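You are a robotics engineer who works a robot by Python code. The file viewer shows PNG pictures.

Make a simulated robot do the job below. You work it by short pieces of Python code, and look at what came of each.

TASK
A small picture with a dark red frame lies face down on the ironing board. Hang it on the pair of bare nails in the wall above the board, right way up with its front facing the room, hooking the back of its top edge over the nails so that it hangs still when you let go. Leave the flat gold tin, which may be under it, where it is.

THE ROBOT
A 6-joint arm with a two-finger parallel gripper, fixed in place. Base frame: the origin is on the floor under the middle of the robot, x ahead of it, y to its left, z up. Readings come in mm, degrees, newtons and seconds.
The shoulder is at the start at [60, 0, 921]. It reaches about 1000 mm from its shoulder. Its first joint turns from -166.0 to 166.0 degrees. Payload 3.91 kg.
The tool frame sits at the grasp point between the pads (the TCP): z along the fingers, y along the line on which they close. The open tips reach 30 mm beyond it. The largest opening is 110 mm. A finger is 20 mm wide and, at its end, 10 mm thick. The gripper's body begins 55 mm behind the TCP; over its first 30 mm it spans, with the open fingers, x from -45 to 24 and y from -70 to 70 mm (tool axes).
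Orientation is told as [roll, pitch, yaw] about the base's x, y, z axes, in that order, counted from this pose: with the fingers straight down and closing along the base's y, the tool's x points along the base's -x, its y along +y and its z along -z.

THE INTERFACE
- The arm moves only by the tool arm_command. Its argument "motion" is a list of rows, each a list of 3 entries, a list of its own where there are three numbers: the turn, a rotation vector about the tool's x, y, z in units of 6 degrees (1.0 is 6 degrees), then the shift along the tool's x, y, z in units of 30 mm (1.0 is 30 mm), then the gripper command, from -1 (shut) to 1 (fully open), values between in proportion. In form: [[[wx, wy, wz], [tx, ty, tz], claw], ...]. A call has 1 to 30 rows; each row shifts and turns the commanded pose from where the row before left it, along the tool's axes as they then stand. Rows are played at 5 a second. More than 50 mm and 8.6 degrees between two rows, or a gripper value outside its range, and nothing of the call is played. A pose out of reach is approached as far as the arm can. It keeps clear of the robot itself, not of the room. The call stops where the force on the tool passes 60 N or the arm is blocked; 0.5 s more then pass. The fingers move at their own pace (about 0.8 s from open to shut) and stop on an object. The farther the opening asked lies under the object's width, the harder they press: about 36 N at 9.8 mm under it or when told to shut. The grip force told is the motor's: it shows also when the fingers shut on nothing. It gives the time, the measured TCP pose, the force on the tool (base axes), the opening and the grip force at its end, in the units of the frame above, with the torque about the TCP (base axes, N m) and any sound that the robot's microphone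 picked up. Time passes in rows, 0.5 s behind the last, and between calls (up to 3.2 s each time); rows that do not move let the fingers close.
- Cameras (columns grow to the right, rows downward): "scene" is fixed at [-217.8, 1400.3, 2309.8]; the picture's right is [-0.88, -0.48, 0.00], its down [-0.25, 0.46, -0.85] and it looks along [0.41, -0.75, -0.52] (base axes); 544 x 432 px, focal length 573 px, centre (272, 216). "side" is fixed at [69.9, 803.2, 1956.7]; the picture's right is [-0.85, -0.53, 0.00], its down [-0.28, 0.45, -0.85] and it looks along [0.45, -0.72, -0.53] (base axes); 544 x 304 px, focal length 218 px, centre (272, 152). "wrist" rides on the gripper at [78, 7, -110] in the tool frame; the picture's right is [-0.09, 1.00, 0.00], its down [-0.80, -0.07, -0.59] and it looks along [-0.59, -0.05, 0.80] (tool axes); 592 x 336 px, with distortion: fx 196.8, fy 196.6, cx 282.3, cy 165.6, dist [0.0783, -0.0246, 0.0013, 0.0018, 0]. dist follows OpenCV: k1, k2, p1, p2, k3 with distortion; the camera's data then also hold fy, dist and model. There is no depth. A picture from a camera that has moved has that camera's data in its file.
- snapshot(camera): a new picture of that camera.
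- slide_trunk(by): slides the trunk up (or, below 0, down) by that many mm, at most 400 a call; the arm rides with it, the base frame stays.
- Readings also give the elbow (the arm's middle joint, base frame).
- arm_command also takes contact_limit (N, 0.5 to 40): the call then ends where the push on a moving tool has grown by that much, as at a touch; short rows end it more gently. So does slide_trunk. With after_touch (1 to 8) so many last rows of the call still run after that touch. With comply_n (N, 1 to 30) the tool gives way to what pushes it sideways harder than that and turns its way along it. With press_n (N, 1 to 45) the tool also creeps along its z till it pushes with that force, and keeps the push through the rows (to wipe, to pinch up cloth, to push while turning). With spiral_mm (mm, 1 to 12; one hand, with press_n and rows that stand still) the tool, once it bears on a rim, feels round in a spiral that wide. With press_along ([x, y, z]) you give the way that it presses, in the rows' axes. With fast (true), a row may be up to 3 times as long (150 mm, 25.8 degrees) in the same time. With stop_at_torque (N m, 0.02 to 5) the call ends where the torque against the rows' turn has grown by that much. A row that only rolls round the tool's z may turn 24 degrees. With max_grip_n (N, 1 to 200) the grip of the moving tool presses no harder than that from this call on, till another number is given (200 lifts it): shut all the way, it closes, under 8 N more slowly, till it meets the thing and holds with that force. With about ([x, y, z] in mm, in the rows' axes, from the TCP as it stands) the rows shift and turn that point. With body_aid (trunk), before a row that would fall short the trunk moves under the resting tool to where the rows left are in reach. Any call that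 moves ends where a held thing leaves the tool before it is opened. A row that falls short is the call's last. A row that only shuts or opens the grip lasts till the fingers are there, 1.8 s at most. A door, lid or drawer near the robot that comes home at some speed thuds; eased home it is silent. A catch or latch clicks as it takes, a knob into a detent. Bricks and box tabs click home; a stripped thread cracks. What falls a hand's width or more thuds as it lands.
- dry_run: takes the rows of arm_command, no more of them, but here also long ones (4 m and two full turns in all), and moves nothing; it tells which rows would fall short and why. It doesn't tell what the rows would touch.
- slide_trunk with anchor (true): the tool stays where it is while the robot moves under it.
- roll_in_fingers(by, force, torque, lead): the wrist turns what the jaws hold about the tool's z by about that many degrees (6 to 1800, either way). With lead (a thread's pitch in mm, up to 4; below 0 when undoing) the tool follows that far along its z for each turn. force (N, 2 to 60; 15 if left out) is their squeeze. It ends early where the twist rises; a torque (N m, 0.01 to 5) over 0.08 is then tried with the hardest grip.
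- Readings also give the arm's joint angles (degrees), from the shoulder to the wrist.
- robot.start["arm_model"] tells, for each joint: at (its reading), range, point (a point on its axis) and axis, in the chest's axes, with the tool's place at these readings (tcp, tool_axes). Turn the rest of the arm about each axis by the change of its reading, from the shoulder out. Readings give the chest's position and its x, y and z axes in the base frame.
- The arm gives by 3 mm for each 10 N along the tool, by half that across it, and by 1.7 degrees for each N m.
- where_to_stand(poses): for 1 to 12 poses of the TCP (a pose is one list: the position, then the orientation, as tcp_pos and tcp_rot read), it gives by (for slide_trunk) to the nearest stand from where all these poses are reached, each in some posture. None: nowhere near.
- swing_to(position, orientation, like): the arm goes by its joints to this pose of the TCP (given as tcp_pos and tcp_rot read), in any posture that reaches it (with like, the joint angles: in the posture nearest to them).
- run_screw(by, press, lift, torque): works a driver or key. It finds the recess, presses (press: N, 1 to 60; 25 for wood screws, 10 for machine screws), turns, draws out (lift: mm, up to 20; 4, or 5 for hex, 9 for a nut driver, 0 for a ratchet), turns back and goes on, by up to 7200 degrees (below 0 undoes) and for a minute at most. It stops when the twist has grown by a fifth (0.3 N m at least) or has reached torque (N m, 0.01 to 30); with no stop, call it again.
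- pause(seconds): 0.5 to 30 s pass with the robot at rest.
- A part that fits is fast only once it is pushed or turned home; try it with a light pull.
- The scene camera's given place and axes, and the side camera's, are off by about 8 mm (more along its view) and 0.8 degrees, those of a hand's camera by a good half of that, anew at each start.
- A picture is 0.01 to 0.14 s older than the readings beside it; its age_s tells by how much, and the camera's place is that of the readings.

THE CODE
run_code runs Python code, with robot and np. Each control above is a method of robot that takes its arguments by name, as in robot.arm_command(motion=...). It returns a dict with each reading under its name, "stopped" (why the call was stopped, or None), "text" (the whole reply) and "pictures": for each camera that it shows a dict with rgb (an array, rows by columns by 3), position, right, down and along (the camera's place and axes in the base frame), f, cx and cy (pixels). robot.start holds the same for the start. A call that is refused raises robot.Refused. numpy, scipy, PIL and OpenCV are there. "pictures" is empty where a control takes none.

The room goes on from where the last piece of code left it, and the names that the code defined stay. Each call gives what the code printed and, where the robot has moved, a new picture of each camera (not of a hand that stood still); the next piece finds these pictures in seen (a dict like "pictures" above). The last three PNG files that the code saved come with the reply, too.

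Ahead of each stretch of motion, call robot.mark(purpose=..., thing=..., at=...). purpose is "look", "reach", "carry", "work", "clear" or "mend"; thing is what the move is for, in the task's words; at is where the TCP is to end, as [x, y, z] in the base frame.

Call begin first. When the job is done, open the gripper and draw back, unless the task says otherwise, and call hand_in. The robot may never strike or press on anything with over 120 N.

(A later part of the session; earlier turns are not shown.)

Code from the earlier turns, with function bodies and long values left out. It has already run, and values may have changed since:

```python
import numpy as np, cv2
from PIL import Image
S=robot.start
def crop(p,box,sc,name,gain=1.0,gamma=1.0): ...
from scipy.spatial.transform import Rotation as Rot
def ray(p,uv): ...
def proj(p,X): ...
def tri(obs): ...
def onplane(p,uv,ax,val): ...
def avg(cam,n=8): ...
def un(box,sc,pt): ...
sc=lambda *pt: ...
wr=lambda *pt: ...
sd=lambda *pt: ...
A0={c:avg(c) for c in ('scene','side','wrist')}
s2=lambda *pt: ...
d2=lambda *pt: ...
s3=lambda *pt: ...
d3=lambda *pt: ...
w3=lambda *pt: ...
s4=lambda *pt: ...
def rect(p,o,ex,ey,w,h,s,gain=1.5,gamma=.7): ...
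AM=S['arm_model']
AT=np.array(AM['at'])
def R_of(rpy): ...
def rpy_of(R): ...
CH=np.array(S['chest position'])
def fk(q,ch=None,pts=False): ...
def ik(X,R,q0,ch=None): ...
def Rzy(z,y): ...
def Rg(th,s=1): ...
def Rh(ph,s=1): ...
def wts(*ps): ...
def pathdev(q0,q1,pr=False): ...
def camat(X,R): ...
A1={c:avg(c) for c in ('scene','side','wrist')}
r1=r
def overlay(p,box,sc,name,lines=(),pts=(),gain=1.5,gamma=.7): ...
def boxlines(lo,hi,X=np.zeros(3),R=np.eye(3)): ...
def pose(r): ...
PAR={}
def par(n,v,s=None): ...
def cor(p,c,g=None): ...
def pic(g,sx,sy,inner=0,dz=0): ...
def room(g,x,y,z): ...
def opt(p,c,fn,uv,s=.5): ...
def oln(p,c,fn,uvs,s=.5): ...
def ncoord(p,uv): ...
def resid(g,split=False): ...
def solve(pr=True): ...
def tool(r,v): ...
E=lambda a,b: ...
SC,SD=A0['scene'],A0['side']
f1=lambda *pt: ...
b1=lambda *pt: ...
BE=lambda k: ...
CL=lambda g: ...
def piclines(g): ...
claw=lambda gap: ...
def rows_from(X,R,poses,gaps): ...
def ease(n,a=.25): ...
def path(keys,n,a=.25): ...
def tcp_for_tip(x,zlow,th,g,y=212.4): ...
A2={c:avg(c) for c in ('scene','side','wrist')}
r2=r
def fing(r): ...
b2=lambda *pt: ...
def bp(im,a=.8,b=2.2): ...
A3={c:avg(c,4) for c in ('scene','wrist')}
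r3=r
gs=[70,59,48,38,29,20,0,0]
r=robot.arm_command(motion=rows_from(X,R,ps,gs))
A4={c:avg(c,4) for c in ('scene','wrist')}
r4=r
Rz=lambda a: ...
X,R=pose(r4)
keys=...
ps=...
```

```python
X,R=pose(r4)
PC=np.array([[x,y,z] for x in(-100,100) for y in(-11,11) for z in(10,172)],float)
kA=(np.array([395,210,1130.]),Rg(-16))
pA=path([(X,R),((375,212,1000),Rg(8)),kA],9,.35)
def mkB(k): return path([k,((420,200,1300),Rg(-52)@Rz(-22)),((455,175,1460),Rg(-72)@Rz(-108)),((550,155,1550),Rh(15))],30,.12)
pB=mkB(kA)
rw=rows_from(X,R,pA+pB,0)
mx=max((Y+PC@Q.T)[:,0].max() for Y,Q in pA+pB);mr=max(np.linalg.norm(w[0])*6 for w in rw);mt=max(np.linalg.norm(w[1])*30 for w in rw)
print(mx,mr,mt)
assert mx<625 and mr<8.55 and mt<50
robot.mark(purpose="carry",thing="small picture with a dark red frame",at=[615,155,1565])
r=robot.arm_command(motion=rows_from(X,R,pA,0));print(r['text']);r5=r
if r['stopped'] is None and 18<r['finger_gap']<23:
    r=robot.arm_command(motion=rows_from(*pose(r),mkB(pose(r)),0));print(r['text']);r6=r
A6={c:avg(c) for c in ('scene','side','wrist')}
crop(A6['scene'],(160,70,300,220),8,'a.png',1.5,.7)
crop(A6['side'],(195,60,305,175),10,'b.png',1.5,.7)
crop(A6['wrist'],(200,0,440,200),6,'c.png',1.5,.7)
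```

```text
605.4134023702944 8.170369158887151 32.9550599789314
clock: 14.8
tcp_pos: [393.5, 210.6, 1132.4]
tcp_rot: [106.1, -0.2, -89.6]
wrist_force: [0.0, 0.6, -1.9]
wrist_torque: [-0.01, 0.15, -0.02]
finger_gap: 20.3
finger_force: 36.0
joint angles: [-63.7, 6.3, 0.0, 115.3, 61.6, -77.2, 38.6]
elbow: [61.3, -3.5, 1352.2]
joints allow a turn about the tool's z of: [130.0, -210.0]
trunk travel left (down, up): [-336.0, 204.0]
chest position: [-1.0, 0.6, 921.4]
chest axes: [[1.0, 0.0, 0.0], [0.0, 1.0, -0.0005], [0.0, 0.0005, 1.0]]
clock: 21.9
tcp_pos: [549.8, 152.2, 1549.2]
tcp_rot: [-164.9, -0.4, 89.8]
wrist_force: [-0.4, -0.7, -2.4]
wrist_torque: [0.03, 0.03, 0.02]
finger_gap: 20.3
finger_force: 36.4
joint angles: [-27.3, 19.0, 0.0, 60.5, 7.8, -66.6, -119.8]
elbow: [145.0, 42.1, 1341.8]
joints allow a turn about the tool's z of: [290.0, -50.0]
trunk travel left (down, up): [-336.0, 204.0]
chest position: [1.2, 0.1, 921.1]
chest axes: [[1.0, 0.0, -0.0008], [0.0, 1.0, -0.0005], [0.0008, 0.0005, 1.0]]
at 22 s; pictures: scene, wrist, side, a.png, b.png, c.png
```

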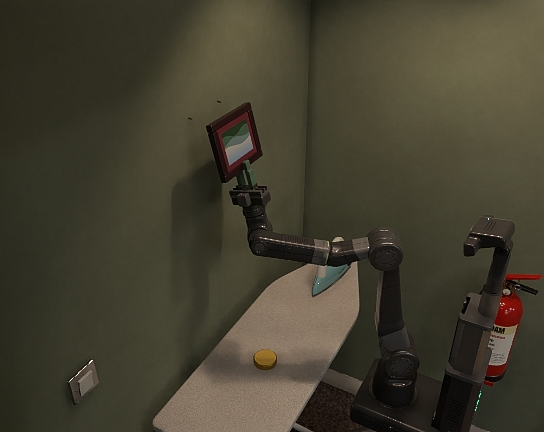

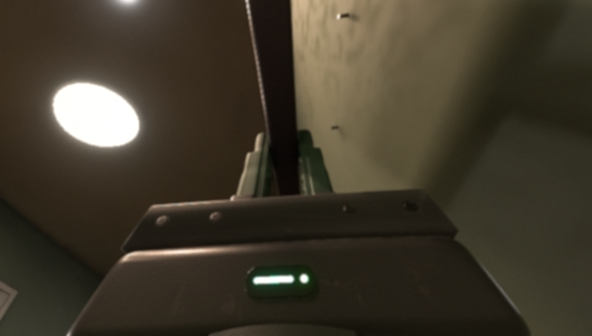

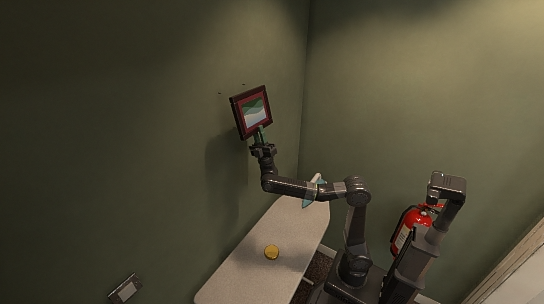

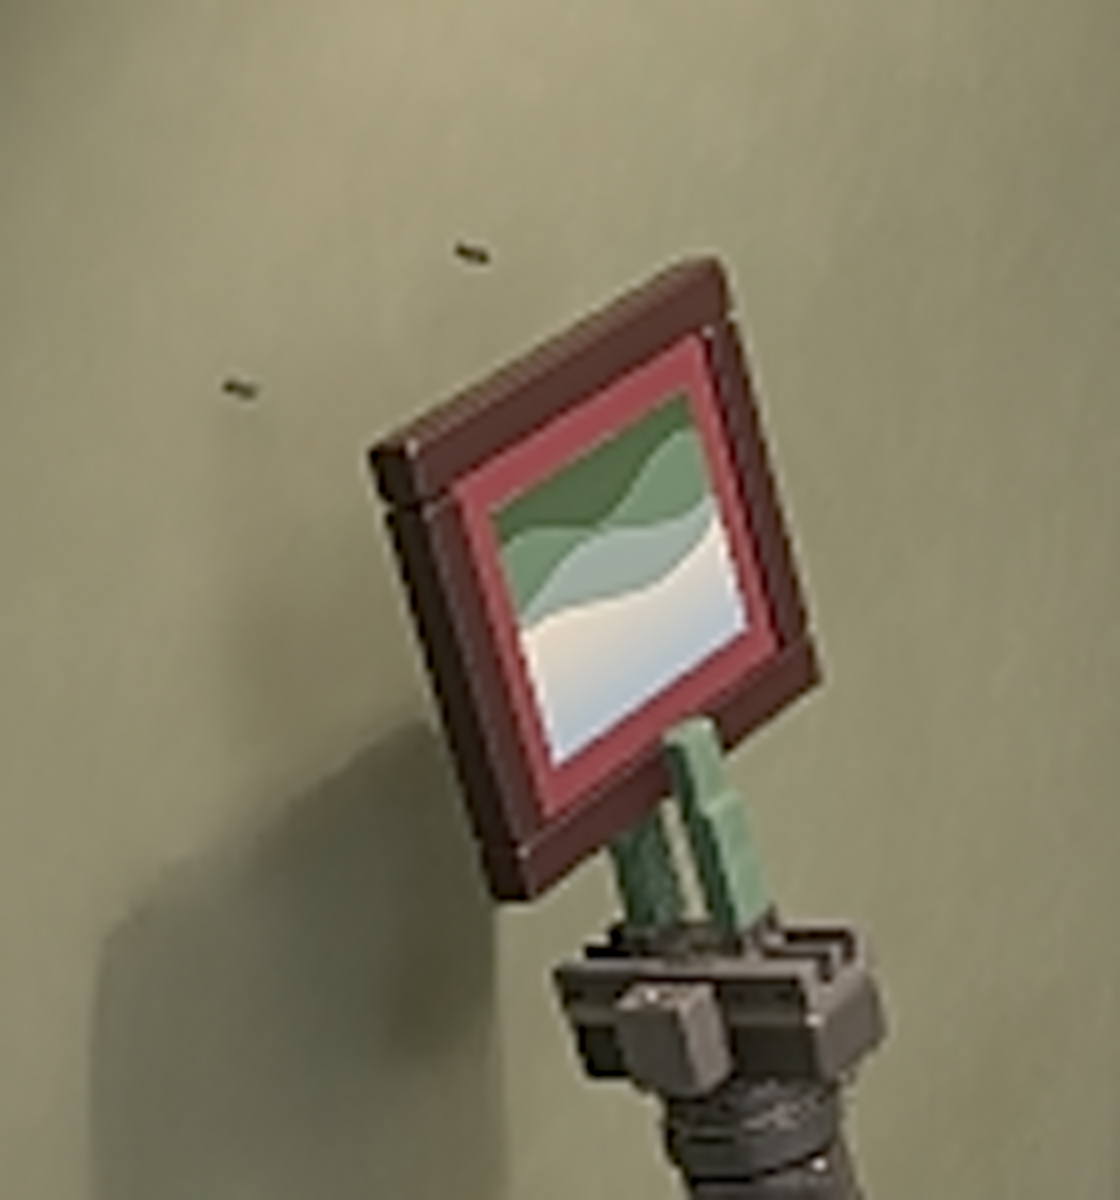

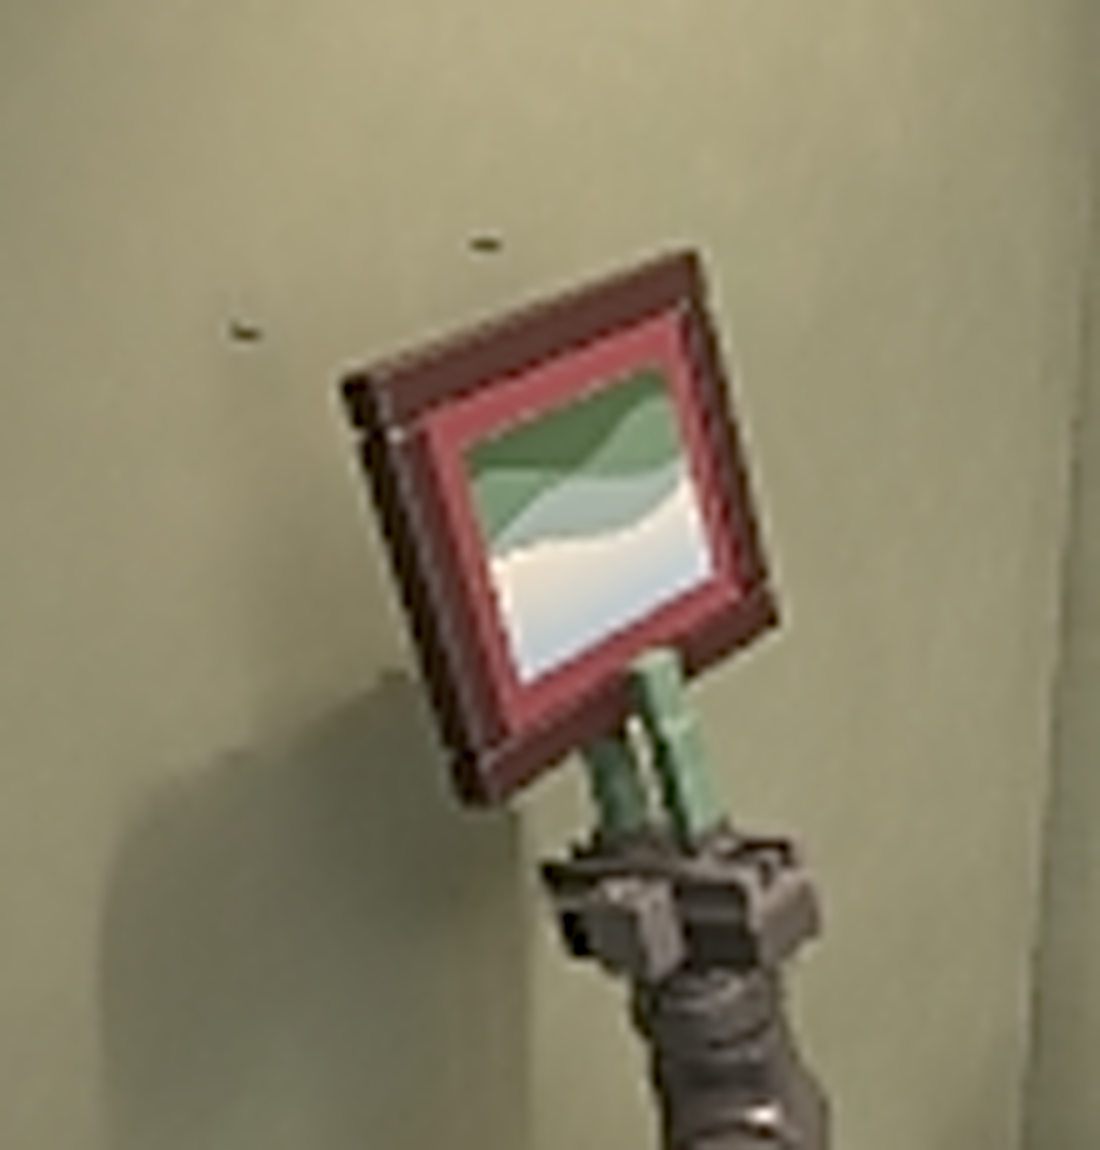

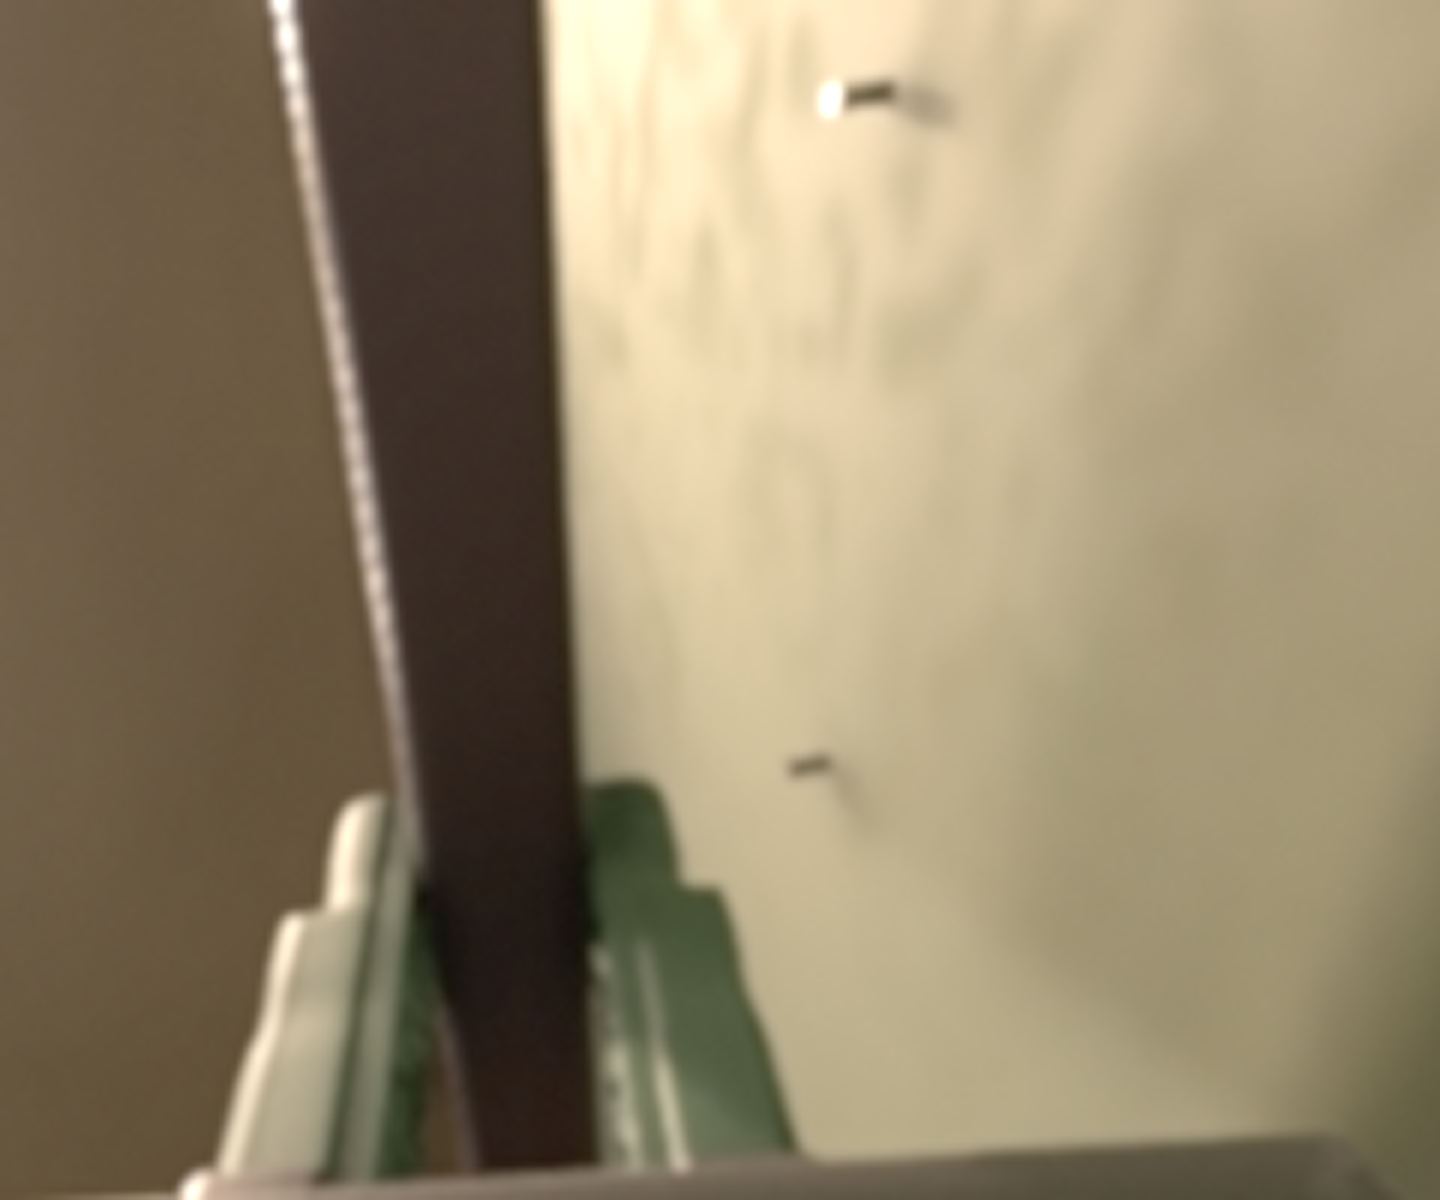

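```python
W6=A6['wrist'];s6=lambda *pt:un((160,70),8,pt);d6=lambda *pt:un((195,60),10,pt);w6=lambda *pt:un((200,0),6,pt)
for n,v,s in [('ny1',86,None),('ny2',225,None),('nz',1712,None),('ndz',0,.5),('nL',12,None),('nup',0,3),('hx',0,None),('hz',90,None),('ha',0,3),('hb',0,2),('TT',21,1)]: par(n,v,s)
def nail(g,i,t): return room(g,g['wx']-t*g['nL'],g[f'ny{i}'],g['nz']+(i-1.5)*g['ndz']+t*g['nup'])
N=lambda i,t:(lambda g:nail(g,i,t))
opt(W6,'wrist',N(1,0),w6(893,92));opt(W6,'wrist',N(1,1),w6(826,99));opt(W6,'wrist',N(2,0),w6(830,763));opt(W6,'wrist',N(2,1),w6(785,770))
opt(SC,'scene',N(1,.5),s2(703,219),.3);opt(SC,'scene',N(2,.5),s2(240,491),.3);opt(SD,'side',N(1,.5),d2(658,224),.3);opt(SD,'side',N(2,.5),d2(226,383),.3)
def held(g,r,sx,sy,sz,k='h',ins=0):
    X,R=pose(r);Q=Rot.from_rotvec(np.radians([g[k+'b'],g[k+'a'],0])).as_matrix()
    v=np.array([g[k+'x']+sx*(g['W']/2-ins),sy*g['TT']/2,g[k+'z']-20+sz*(g['H']/2-ins)])
    return X+R@(Q@v+[0,0,20])
HE=lambda r,a,b,k='h':(lambda g:(held(g,r,*a,k),held(g,r,*b,k)))
# silhouette edges: top-back, +y side back (tool -x), -y side front, bottom front
for p,c,f,pts in [(SC,'scene',s6,[[(400,428),(680,262)],[(388,530),(480,860)],[(740,335),(815,640)],[(550,890),(800,700)]]),(SD,'side',d6,[[(370,364),(670,254)],[(358,455),(445,760)],[(712,330),(772,580)],[(520,790),(760,638)]])]:
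    for (a,b),q in zip([((-1,1,1),(1,1,1)),((-1,1,-1),(-1,1,1)),((1,-1,-1),(1,-1,1)),((-1,-1,-1),(1,-1,-1))],pts): oln(p,c,HE(r6,a,b),[f(*u) for u in q],.5)
opt(SC,'scene',tool(r6,(0,-16,30)),s6(688,725),.6);opt(SD,'side',tool(r6,(0,-16,30)),d6(655,655),.6)
solve()
def heldlines(r,k='h'):
    return [(held(PAR,r,*a,k),held(PAR,r,*b,k)) for a,b in boxlines((-1,-1,-1),(1,1,1))]
def cyl(c,a,rad,h0,h1,n=16):
    a=a/np.linalg.norm(a);u=np.cross(a,[.3,.5,.8]);u/=np.linalg.norm(u);v=np.cross(a,u);L=[]
    for h in (h0,h1):
        Pn=[c+a*h+rad*(u*np.cos(t)+v*np.sin(t)) for t in np.linspace(0,2*np.pi,n+1)];L+=list(zip(Pn[:-1],Pn[1:]))
    return L
def wristgeo(q,ch):
    X,R,L=fk(q,np.array(ch),True);q2=np.array(q,float);q2[6]=AT[6];R5=fk(q2)[1]@np.array(AM['tool_axes']);a5=R5@np.array(AM['axis'][5])
    return X,R,L,a5
def wl(r):
    X,R,L,a5=wristgeo(r['joint angles'],r['chest position'])
    return cyl(L[5],a5,42,-45,40)+cyl(L[5],a5,42,45,90)+[(L[3],L[4]),(L[4],L[5]+65*a5),(L[5],X)]
overlay(cor(A6['scene'],'scene'),(180,90,410,290),6,'a.png',wl(r6)+heldlines(r6))
overlay(cor(A1['scene'],'scene'),(270,220,490,390),6,'b.png',wl(r1))
Image.fromarray(np.hstack([overlay(cor(A0['scene'],'scene'),(310,135,430,255),7,None,wl(S)),overlay(cor(A2['scene'],'scene'),(280,290,400,410),7,None,wl(r2))])).save('c.png')
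```

```text
scenet0 0.43±4.15; scener0 -0.46±0.15; scenet1 0.26±4.63; scener1 0.26±0.14; scenet2 -6.52±4.03; scener2 0.16±0.09; sidet0 -1.79±3.34; sider0 -0.17±0.20; sidet1 0.85±3.77; sider1 -0.21±0.19; sidet2 0.22±3.08; sider2 -0.02±0.11; wristt0 -1.07±0.32; wristr0 -0.18±0.15; wristt1 -0.42±0.55; wristr1 -0.31±0.05; wristt2 -3.94±0.62; wristr2 0.40±0.08; px 451.34±0.80; py 212.17±0.61; pz 915.12±0.46; pyaw 0.14±0.15; H 161.58±0.62; W 199.68±0.66; T 18.08±0.33; B 19.18±0.41; D 10.91±0.46; bz 878.39±1.11; bx0 259.27±2.19; bx1 637.75±1.76; ryaw 0.02±0.17; wx 680.21±1.02; cy -552.32±7.57; ix 450.74±2.81; iy -163.33±2.54; iz 889.07±5.19; ny1 79.40±0.64; ny2 223.12±0.96; nz 1709.57±1.59; ndz -0.16±0.45; nL 13.21±1.19; nup 1.22±1.88; hx -0.87±1.60; hz 88.82±1.41; ha 0.43±0.40; hb -0.18±0.71; TT 20.50±0.88
rms 0.5630958825072064
0 wrist p [218.5  146.62] [2.2  0.02]
at 22 s; pictures: a.png, b.png, c.png
```

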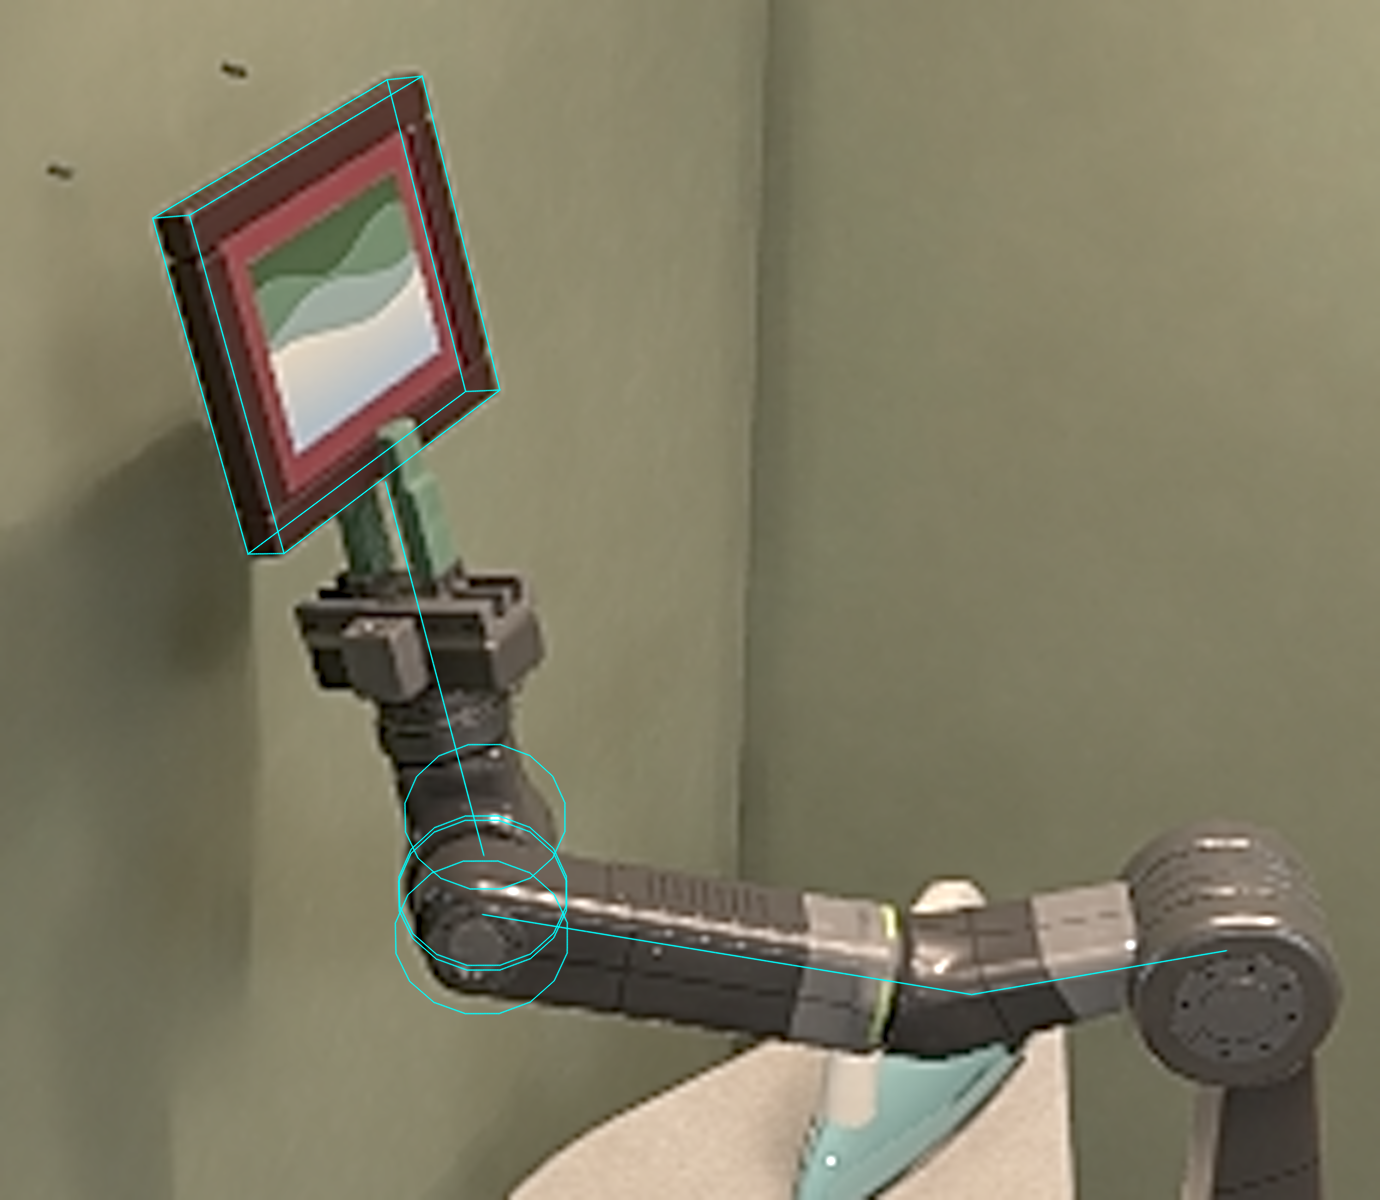

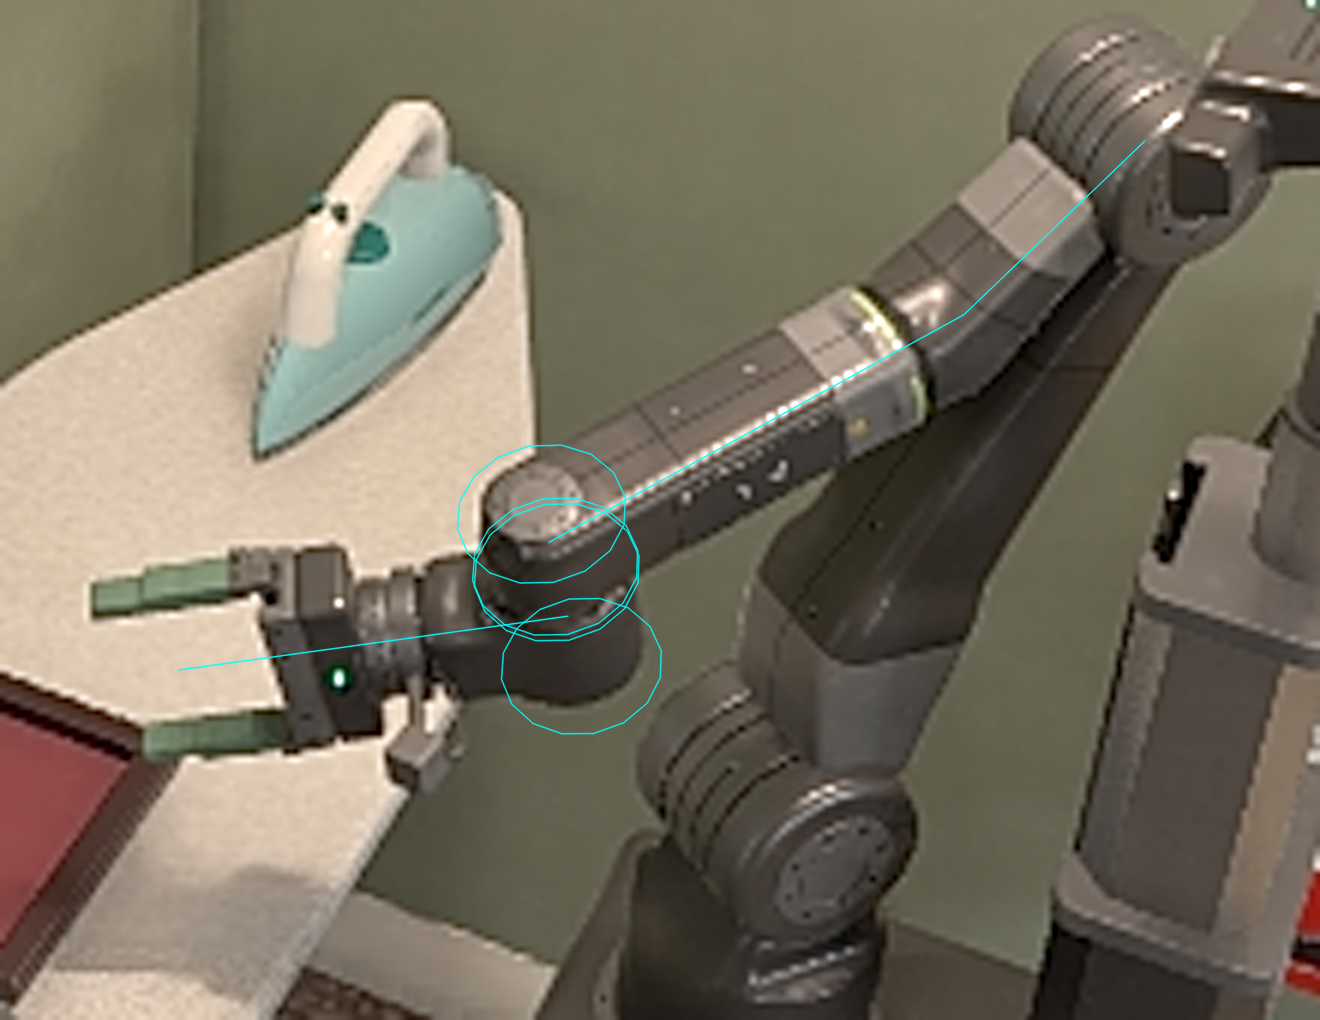

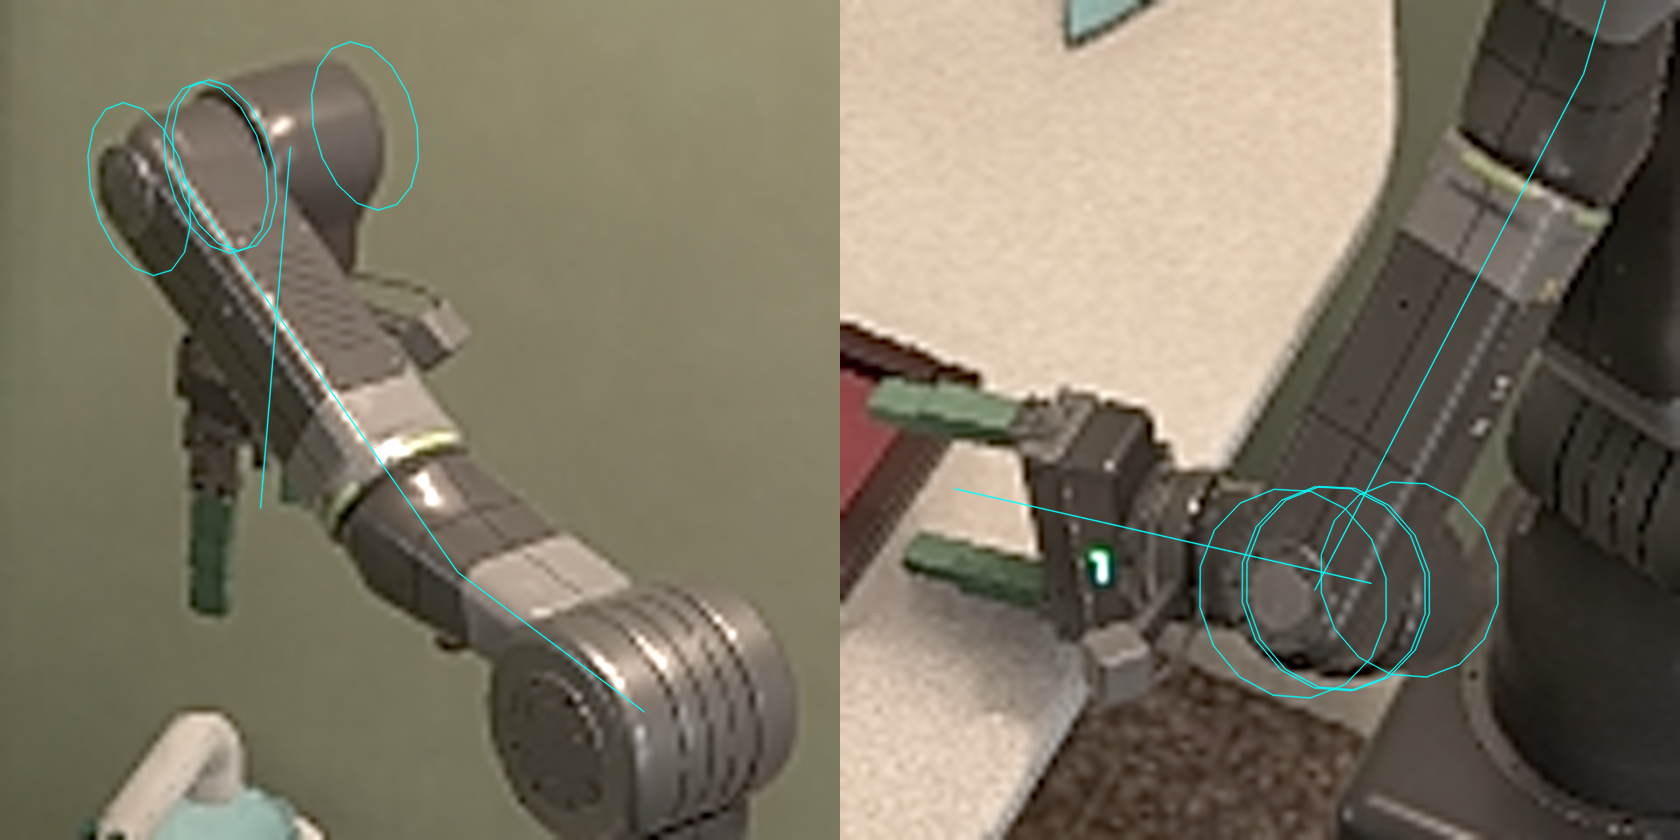

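```python
def Ra(al,th): return Rz(al)@Rg(th)
TIN=np.array([451.3,212.2,880])
L=cyl(TIN,np.array([0,0,1.]),38,0,22,24)
Image.fromarray(np.hstack([overlay(cor(A6['scene'],'scene'),(245,340,285,380),16,None,L),overlay(cor(A6['side'],'side'),(256,236,288,268),20,None,L),overlay(cor(A4['wrist'],'wrist'),(200,50,290,178),5,None,L)])).save('a.png')
def clear(q,ch):
    X,R,L,a5=wristgeo(q,ch)
    Pn=np.array([a for a,b in cyl(L[5],a5,42,-45,90)]);return Pn[:,2].min()-880,680-Pn[:,0].max(),Pn[:,1].min()
def gpose(al,th,back=0,h=58):
    u=np.array([np.cos(np.radians(al)),np.sin(np.radians(al)),0]);return TIN-u*(78+back)+[0,0,h],Ra(al,th)
for dz in (0,150):
  ch=CH+[0,0,dz];print('trunk',dz)
  for al in (-60,-70,-80,-90):
    for back in (0,35):
        q,e=ik(*gpose(al,12,back),[-60,35,0,85,110,-100,45],ch);print(al,back,q.round(),np.round(clear(q,ch)))
  for al in (90,100,110,120):
    for q0_ in ([0,30,0,90,-90,-80,-45],[0,30,0,90,90,80,135]):
        q,e=ik(*gpose(al,12,35),q0_,ch);print(al,q.round(),np.round(clear(q,ch)))
```

```text
trunk 0
-60 0 [ -58.   45.    0.   77.  116. -106.   38.] [ 39. 279. 405.]
-60 35 [ -61.   47.    0.   73.  117. -109.   38.] [ 39. 297. 435.]
-70 0 [ -55.   49.    0.   69.  119. -113.   38.] [ 39. 235. 430.]
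-70 35 [ -57.   51.    0.   65.  120. -117.   37.] [ 39. 248. 463.]
-80 0 [ -51.   52.    0.   62.  122. -120.   38.] [ 39. 188. 440.]
-80 35 [ -54.   55.    0.   57.  122. -124.   36.] [ 39. 195. 473.]
-90 0 [ -48.   56.    0.   55.  125. -127.   38.] [ 40. 140. 435.]
-90 35 [ -50.   59.    0.   49.  124. -131.   36.] [ 40. 142. 469.]
90 [  18.   38.    0.  114. -111.  -88. -243.] [  23.  169. -151.]
90 [ 12.  35.   0.  96.  73.  91. -42.] [  39.  137. -150.]
100 [  16.   42.    0.  104. -118.  -94. -240.] [  20.  114. -160.]
100 [  9.  39.   0.  87.  69.  98. -40.] [  39.   86. -149.]
110 [  14.   46.    0.   95. -124. -100. -238.] [  18.   60. -156.]
110 [  6.  44.   0.  79.  65. 105. -39.] [  39.   38. -138.]
120 [  10.   50.    0.   85. -129. -107. -236.] [  17.   11. -141.]
120 [  3.  48.   0.  71.  62. 112. -38.] [  39.   -5. -117.]
trunk 150
-60 0 [-57.  62.   0.  76. 119. -99.  53.] [ 40. 273. 401.]
-60 35 [ -61.   63.    0.   73.  121. -101.   52.] [ 40. 291. 431.]
-70 0 [ -54.   64.    0.   69.  123. -105.   51.] [ 40. 228. 426.]
-70 35 [ -57.   66.    0.   64.  125. -108.   50.] [ 40. 241. 459.]
-80 0 [ -51.   67.    0.   62.  127. -112.   51.] [ 40. 181. 444.]
-80 35 [ -53.   69.    0.   56.  128. -115.   49.] [ 40. 187. 479.]
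-90 0 [ -47.   70.    0.   55.  131. -118.   51.] [ 40. 133. 438.]
-90 35 [ -50.   72.    0.   48.  131. -122.   49.] [ 39. 133. 472.]
90 [  18.   59.    0.  113. -109.  -81. -262.] [  48.  178. -145.]
90 [ 12.  56.   0.  95.  74.  85. -62.] [  43.  130. -147.]
100 [  16.   61.    0.  104. -118.  -85. -256.] [  39.  118. -157.]
100 [  9.  58.   0.  87.  68.  91. -57.] [  41.   77. -148.]
110 [  14.   63.    0.   94. -126.  -91. -251.] [  32.   61. -156.]
110 [  6.  61.   0.  78.  62.  97. -54.] [  41.   28. -139.]
120 [  11.   66.    0.   84. -132.  -98. -248.] [  28.   11. -142.]
120 [  3.  64.   0.  70.  58. 104. -51.] [  40.  -16. -118.]
at 22 s; pictures: a.png
```

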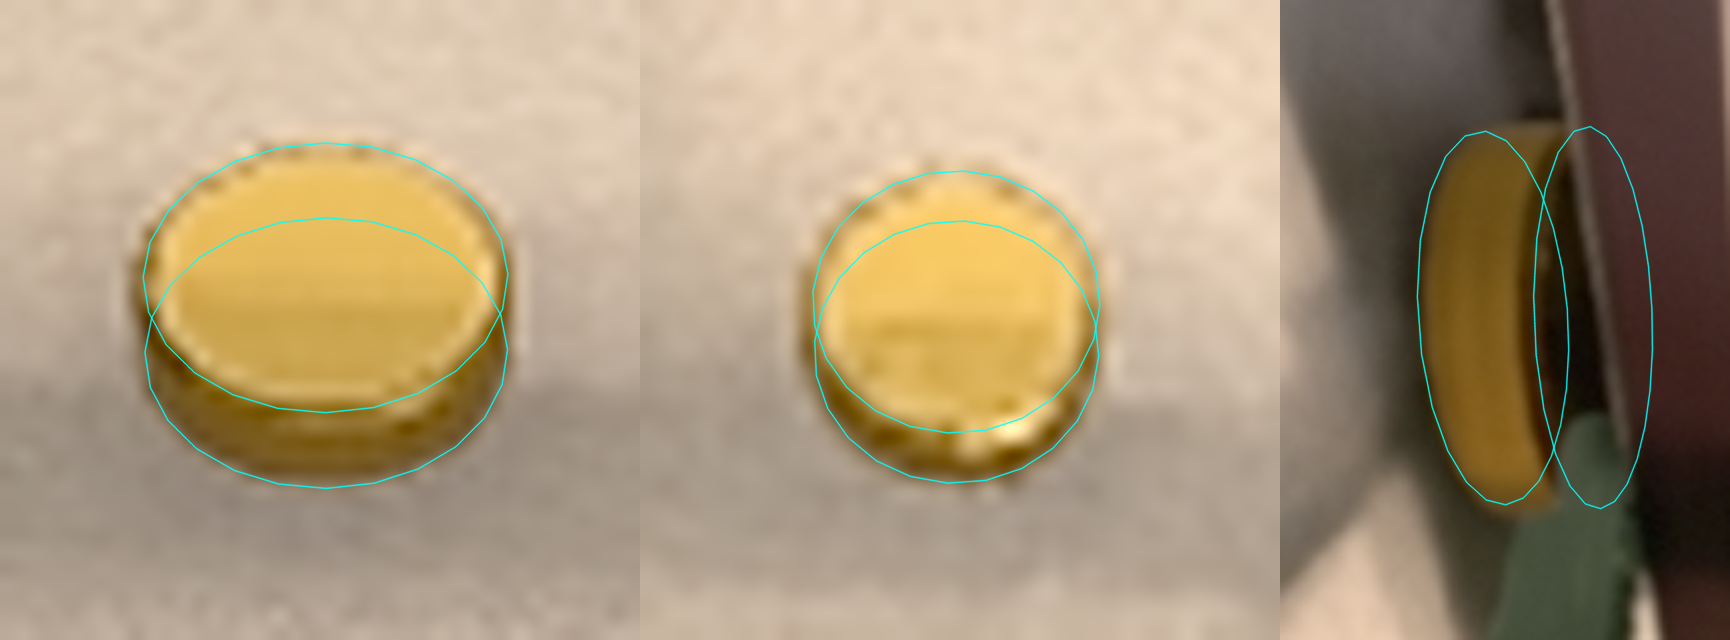

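```python
TIN=np.array([452,212,879.5]);AL=113
def ud(al): return np.array([np.cos(np.radians(al)),np.sin(np.radians(al)),0])
X,R=pose(r6)
kM=(np.array([425,150,1290.]),Ra(22,-50))
kP=(TIN-ud(AL)*83+[0,0,60],Ra(AL,14))
kP0=(kP[0]+[0,0,14],kP[1])
p1=path([(X,R),((455,150,1470),Ra(5,-74)@Rz(-105)),kM],29,.15)
def mk2(k): return path([k,((445,150,1140),Ra(70,-18)),((480,138,1010),Ra(108,10)),kP0],22,.25)
p2=mk2(kM)
kW=(kP[0]-ud(AL)*30,kP[1])
kG0=(TIN-ud(AL-180)*112+[0,0,66],Ra(AL-180,12));kG=(TIN-ud(AL-180)*80+[0,0,57],Ra(AL-180,12))
def mk3(k,e): return path([k,(k[0]+[-2,0,55],Ra(AL-3,14)),((430,205,1040),Ra(25,10)),(e[0]+[0,0,50],Ra(AL-180+3,12)),e],30,.12)
p3=mk3(kW,kG0)
q=np.array(r6['joint angles']);ch=np.array(r6['chest position'])
for i,(Y,Q) in enumerate(p1+p2+[kP,kW]+p3+[kG]):
    qn,e=ik(Y,Q,q,ch);C=Y+PC@Q.T
    if i%3==0 or i in(51,52,82,83): print(i,Y.round(),qn.round(),'dq',np.abs(qn-q).max().round(),'wrist clr',np.round(clear(qn,ch)),'pic',C[:,0].max().round(),C[:,2].min().round())
    q=qn
for pp,k in ((p1,(X,R)),(p2,kM),(p3,kW)):
    rw=rows_from(*k,pp,0);print(max(np.linalg.norm(w[0])*6 for w in rw),max(np.linalg.norm(w[1])*30 for w in rw))
ps=p1[4::4]+p2[3::3]+[kP,kW]+p3[2::3]+[kG]
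print(len(ps),robot.dry_run(motion=rows_from(X,R,ps,0))['text'])
```

```text
0 [ 548.  152. 1548.] [ -27.   19.    0.   61.    8.  -67. -119.] dq 1.0 wrist clr [423. 128.  94.] pic 605.0 1554.0
3 [ 521.  151. 1533.] [ -29.   15.    0.   68.    8.  -70. -102.] dq 7.0 wrist clr [409. 155.  91.] pic 607.0 1532.0
6 [ 488.  151. 1511.] [-30.  11.   0.  76.   7. -74. -79.] dq 8.0 wrist clr [387. 187.  85.] pic 606.0 1502.0
9 [ 464.  150. 1486.] [-32.   8.   0.  83.   7. -78. -57.] dq 7.0 wrist clr [362. 211.  83.] pic 601.0 1472.0
12 [ 451.  150. 1459.] [-34.   7.   0.  88.   9. -80. -35.] dq 7.0 wrist clr [335. 229.  86.] pic 597.0 1439.0
15 [ 442.  150. 1429.] [-36.   5.   0.  93.  12. -81. -15.] dq 7.0 wrist clr [308. 252.  88.] pic 595.0 1403.0
18 [ 435.  150. 1396.] [-39.   3.   0.  99.  16. -80.   6.] dq 7.0 wrist clr [281. 278.  84.] pic 583.0 1368.0
21 [ 429.  150. 1361.] [-40.   1.   0. 105.  17. -77.  29.] dq 8.0 wrist clr [256. 301.  74.] pic 560.0 1337.0
24 [ 426.  150. 1323.] [-39.   0.   0. 111.  15. -76.  54.] dq 9.0 wrist clr [229. 315.  56.] pic 544.0 1310.0
27 [ 425.  150. 1292.] [-37.   1.   0. 115.  10. -78.  75.] dq 5.0 wrist clr [207. 318.  41.] pic 571.0 1292.0
30 [ 426.  150. 1281.] [-35.   2.   0. 117.   6. -77.  81.] dq 3.0 wrist clr [203. 319.  30.] pic 579.0 1280.0
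33 [ 429.  150. 1241.] [-26.   3.   0. 123. -11. -77.  99.] dq 7.0 wrist clr [176. 313. -11.] pic 599.0 1236.0
36 [ 436.  150. 1191.] [-12.   9.   0. 126. -36. -83. 118.] dq 9.0 wrist clr [137. 289. -57.] pic 608.0 1185.0
39 [ 445.  150. 1141.] [  1.  17.   0. 123. -64. -92. 127.] dq 9.0 wrist clr [111. 241. -90.] pic 596.0 1133.0
42 [ 458.  147. 1094.] [  8.  25.   0. 113. -90. -98. 132.] dq 8.0 wrist clr [ 101.  172. -103.] pic 568.0 1084.0
45 [ 474.  141. 1043.] [  10.   33.    0.  101. -110. -102.  132.] dq 6.0 wrist clr [  92.  102. -119.] pic 570.0 1016.0
48 [483. 136. 976.] [  10.   41.    0.   96. -122. -101.  127.] dq 3.0 wrist clr [  54.   63. -125.] pic 574.0 928.0
51 [484. 136. 940.] [  10.   45.    0.   95. -124.  -99.  123.] dq 2.0 wrist clr [  26.   56. -125.] pic 574.0 887.0
52 [496. 108. 940.] [  13.   46.    0.   92. -126. -101.  124.] dq 3.0 wrist clr [  26.   45. -153.] pic 585.0 887.0
54 [495. 108. 980.] [  13.   42.    0.   92. -124. -103.  128.] dq 3.0 wrist clr [  62.   52. -153.] pic 586.0 928.0
57 [ 486.  114. 1012.] [  14.   35.    0.   99. -117.  -97.  131.] dq 3.0 wrist clr [  91.   95. -147.] pic 583.0 961.0
60 [ 468.  137. 1028.] [  11.   25.    0.  113. -101.  -83.  131.] dq 7.0 wrist clr [ 102.  176. -108.] pic 589.0 979.0
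63 [ 448.  168. 1037.] [ -4.  13.   0. 128. -68. -60. 125.] dq 14.0 wrist clr [110. 275. -58.] pic 622.0 991.0
66 [ 432.  198. 1040.] [-41.   3.   0. 125.  17. -29.  76.] dq 37.0 wrist clr [145. 360.  31.] pic 631.0 999.0
69 [ 424.  226. 1039.] [-55.   8.   0. 112.  78. -51.  31.] dq 11.0 wrist clr [135. 406. 150.] pic 603.0 997.0
72 [ 417.  261. 1034.] [-62.  21.   0.  97.  96. -79.  27.] dq 8.0 wrist clr [133. 383. 277.] pic 613.0 990.0
75 [ 412.  292. 1024.] [-62.  32.   0.  81. 107. -99.  27.] dq 6.0 wrist clr [125. 339. 378.] pic 605.0 978.0
78 [ 409.  312. 1007.] [ -60.   41.    0.   70.  113. -112.   29.] dq 4.0 wrist clr [109. 294. 438.] pic 582.0 960.0
81 [408. 315. 956.] [ -59.   48.    0.   67.  118. -115.   35.] dq 4.0 wrist clr [ 57. 265. 454.] pic 568.0 909.0
82 [408. 315. 946.] [ -58.   49.    0.   67.  119. -115.   36.] dq 1.0 wrist clr [ 47. 263. 455.] pic 567.0 899.0
83 [421. 286. 936.] [ -56.   48.    0.   71.  118. -111.   38.] dq 4.0 wrist clr [ 38. 249. 425.] pic 579.0 890.0
7.865402340525275 13.511282780073675
6.960732913315084 24.30598855362602
9.168486323882584 30.021578092743912
27 every row is in reach
at 22 s; pictures: scene, wrist, side
```

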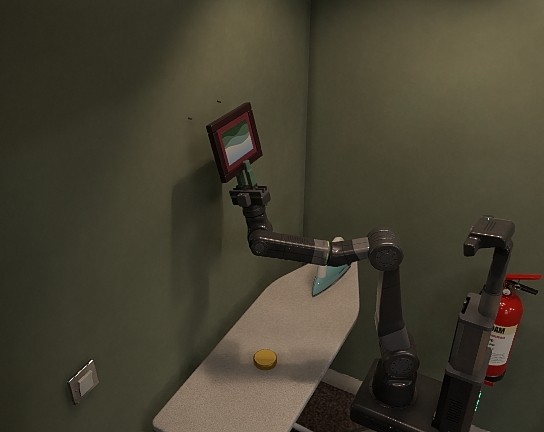

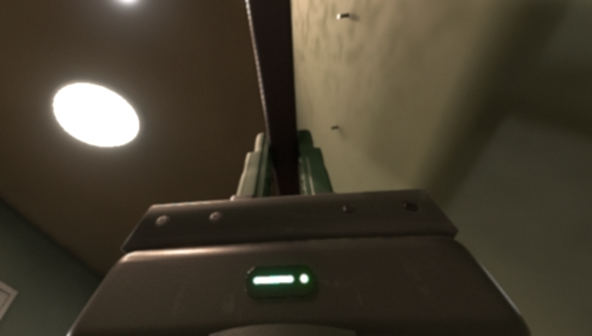

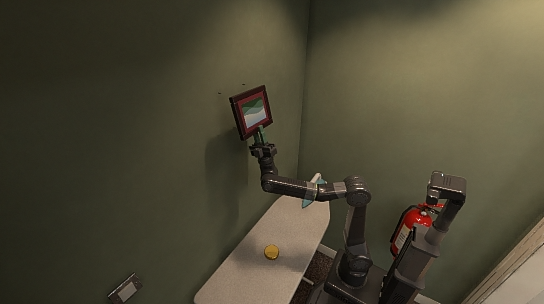

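```python
AL=115
X,R=pose(r6)
kP=(TIN-ud(AL)*83+[0,0,60],Ra(AL,14));kP0=(kP[0]+[0,0,13],kP[1])
robot.mark(purpose="mend",thing="small picture with a dark red frame",at=kP[0].round().tolist())
p1=path([(X,R),((455,150,1470),Ra(5,-74)@Rz(-105)),kM],27,.12)
def mk2(k): return path([k,((445,150,1140),Ra(70,-18)),((483,138,1010),Ra(110,10)),kP0],20,.25)
r=robot.arm_command(motion=rows_from(X,R,p1,0));print(r['text']);r7=r
if r['stopped'] is None and 18<r['finger_gap']<23 and np.linalg.norm(pose(r)[0]-kM[0])<10:
    r=robot.arm_command(motion=rows_from(*pose(r),mk2(pose(r)),0));print(r['text']);r8=r
print(kP0[0],rpy_of(kP0[1]))
A8={c:avg(c,4) for c in ('scene','side','wrist')}
TL=cyl(TIN,np.array([0,0,1.]),40,0,22,24)
overlay(cor(A8['scene'],'scene'),(200,240,380,410),7,'a.png',heldlines(r)+TL)
overlay(cor(A8['wrist'],'wrist'),(150,0,400,220),5,'b.png',TL+fing(r))
```

```text
clock: 28.3
tcp_pos: [426.4, 149.4, 1290.3]
tcp_rot: [139.9, -0.2, -68.2]
wrist_force: [0.2, -0.1, -2.3]
wrist_torque: [-0.01, 0.06, -0.01]
finger_gap: 20.3
finger_force: 35.6
joint angles: [-36.4, 1.8, 0.0, 115.6, 9.5, -78.3, 76.7]
elbow: [29.0, -21.3, 1350.9]
joints allow a turn about the tool's z of: [90.0, -250.0]
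trunk travel left (down, up): [-336.0, 204.0]
chest position: [-0.1, -0.7, 920.1]
chest axes: [[1.0, 0.0, -0.0002], [0.0, 1.0, -0.0003], [0.0002, 0.0003, 1.0]]
clock: 33.4
tcp_pos: [488.5, 137.7, 952.4]
tcp_rot: [76.0, -0.2, 24.9]
wrist_force: [0.5, 0.2, -1.8]
wrist_torque: [-0.12, -0.05, 0.03]
finger_gap: 20.3
finger_force: 35.8
joint angles: [8.9, 44.2, 0.0, 93.0, -125.0, -100.9, 124.8]
elbow: [317.4, -41.5, 1265.6]
joints allow a turn about the tool's z of: [40.0, -290.0]
trunk travel left (down, up): [-336.0, 204.0]
chest position: [2.5, -0.5, 921.1]
chest axes: [[1.0, 0.0, -0.0014], [0.0, 1.0, 0.0001], [0.0014, -0.0001, 1.0]]
[487.08 136.78 952.5 ] [76.  0. 25.]
at 33 s; pictures: scene, wrist, side, a.png, b.png
```

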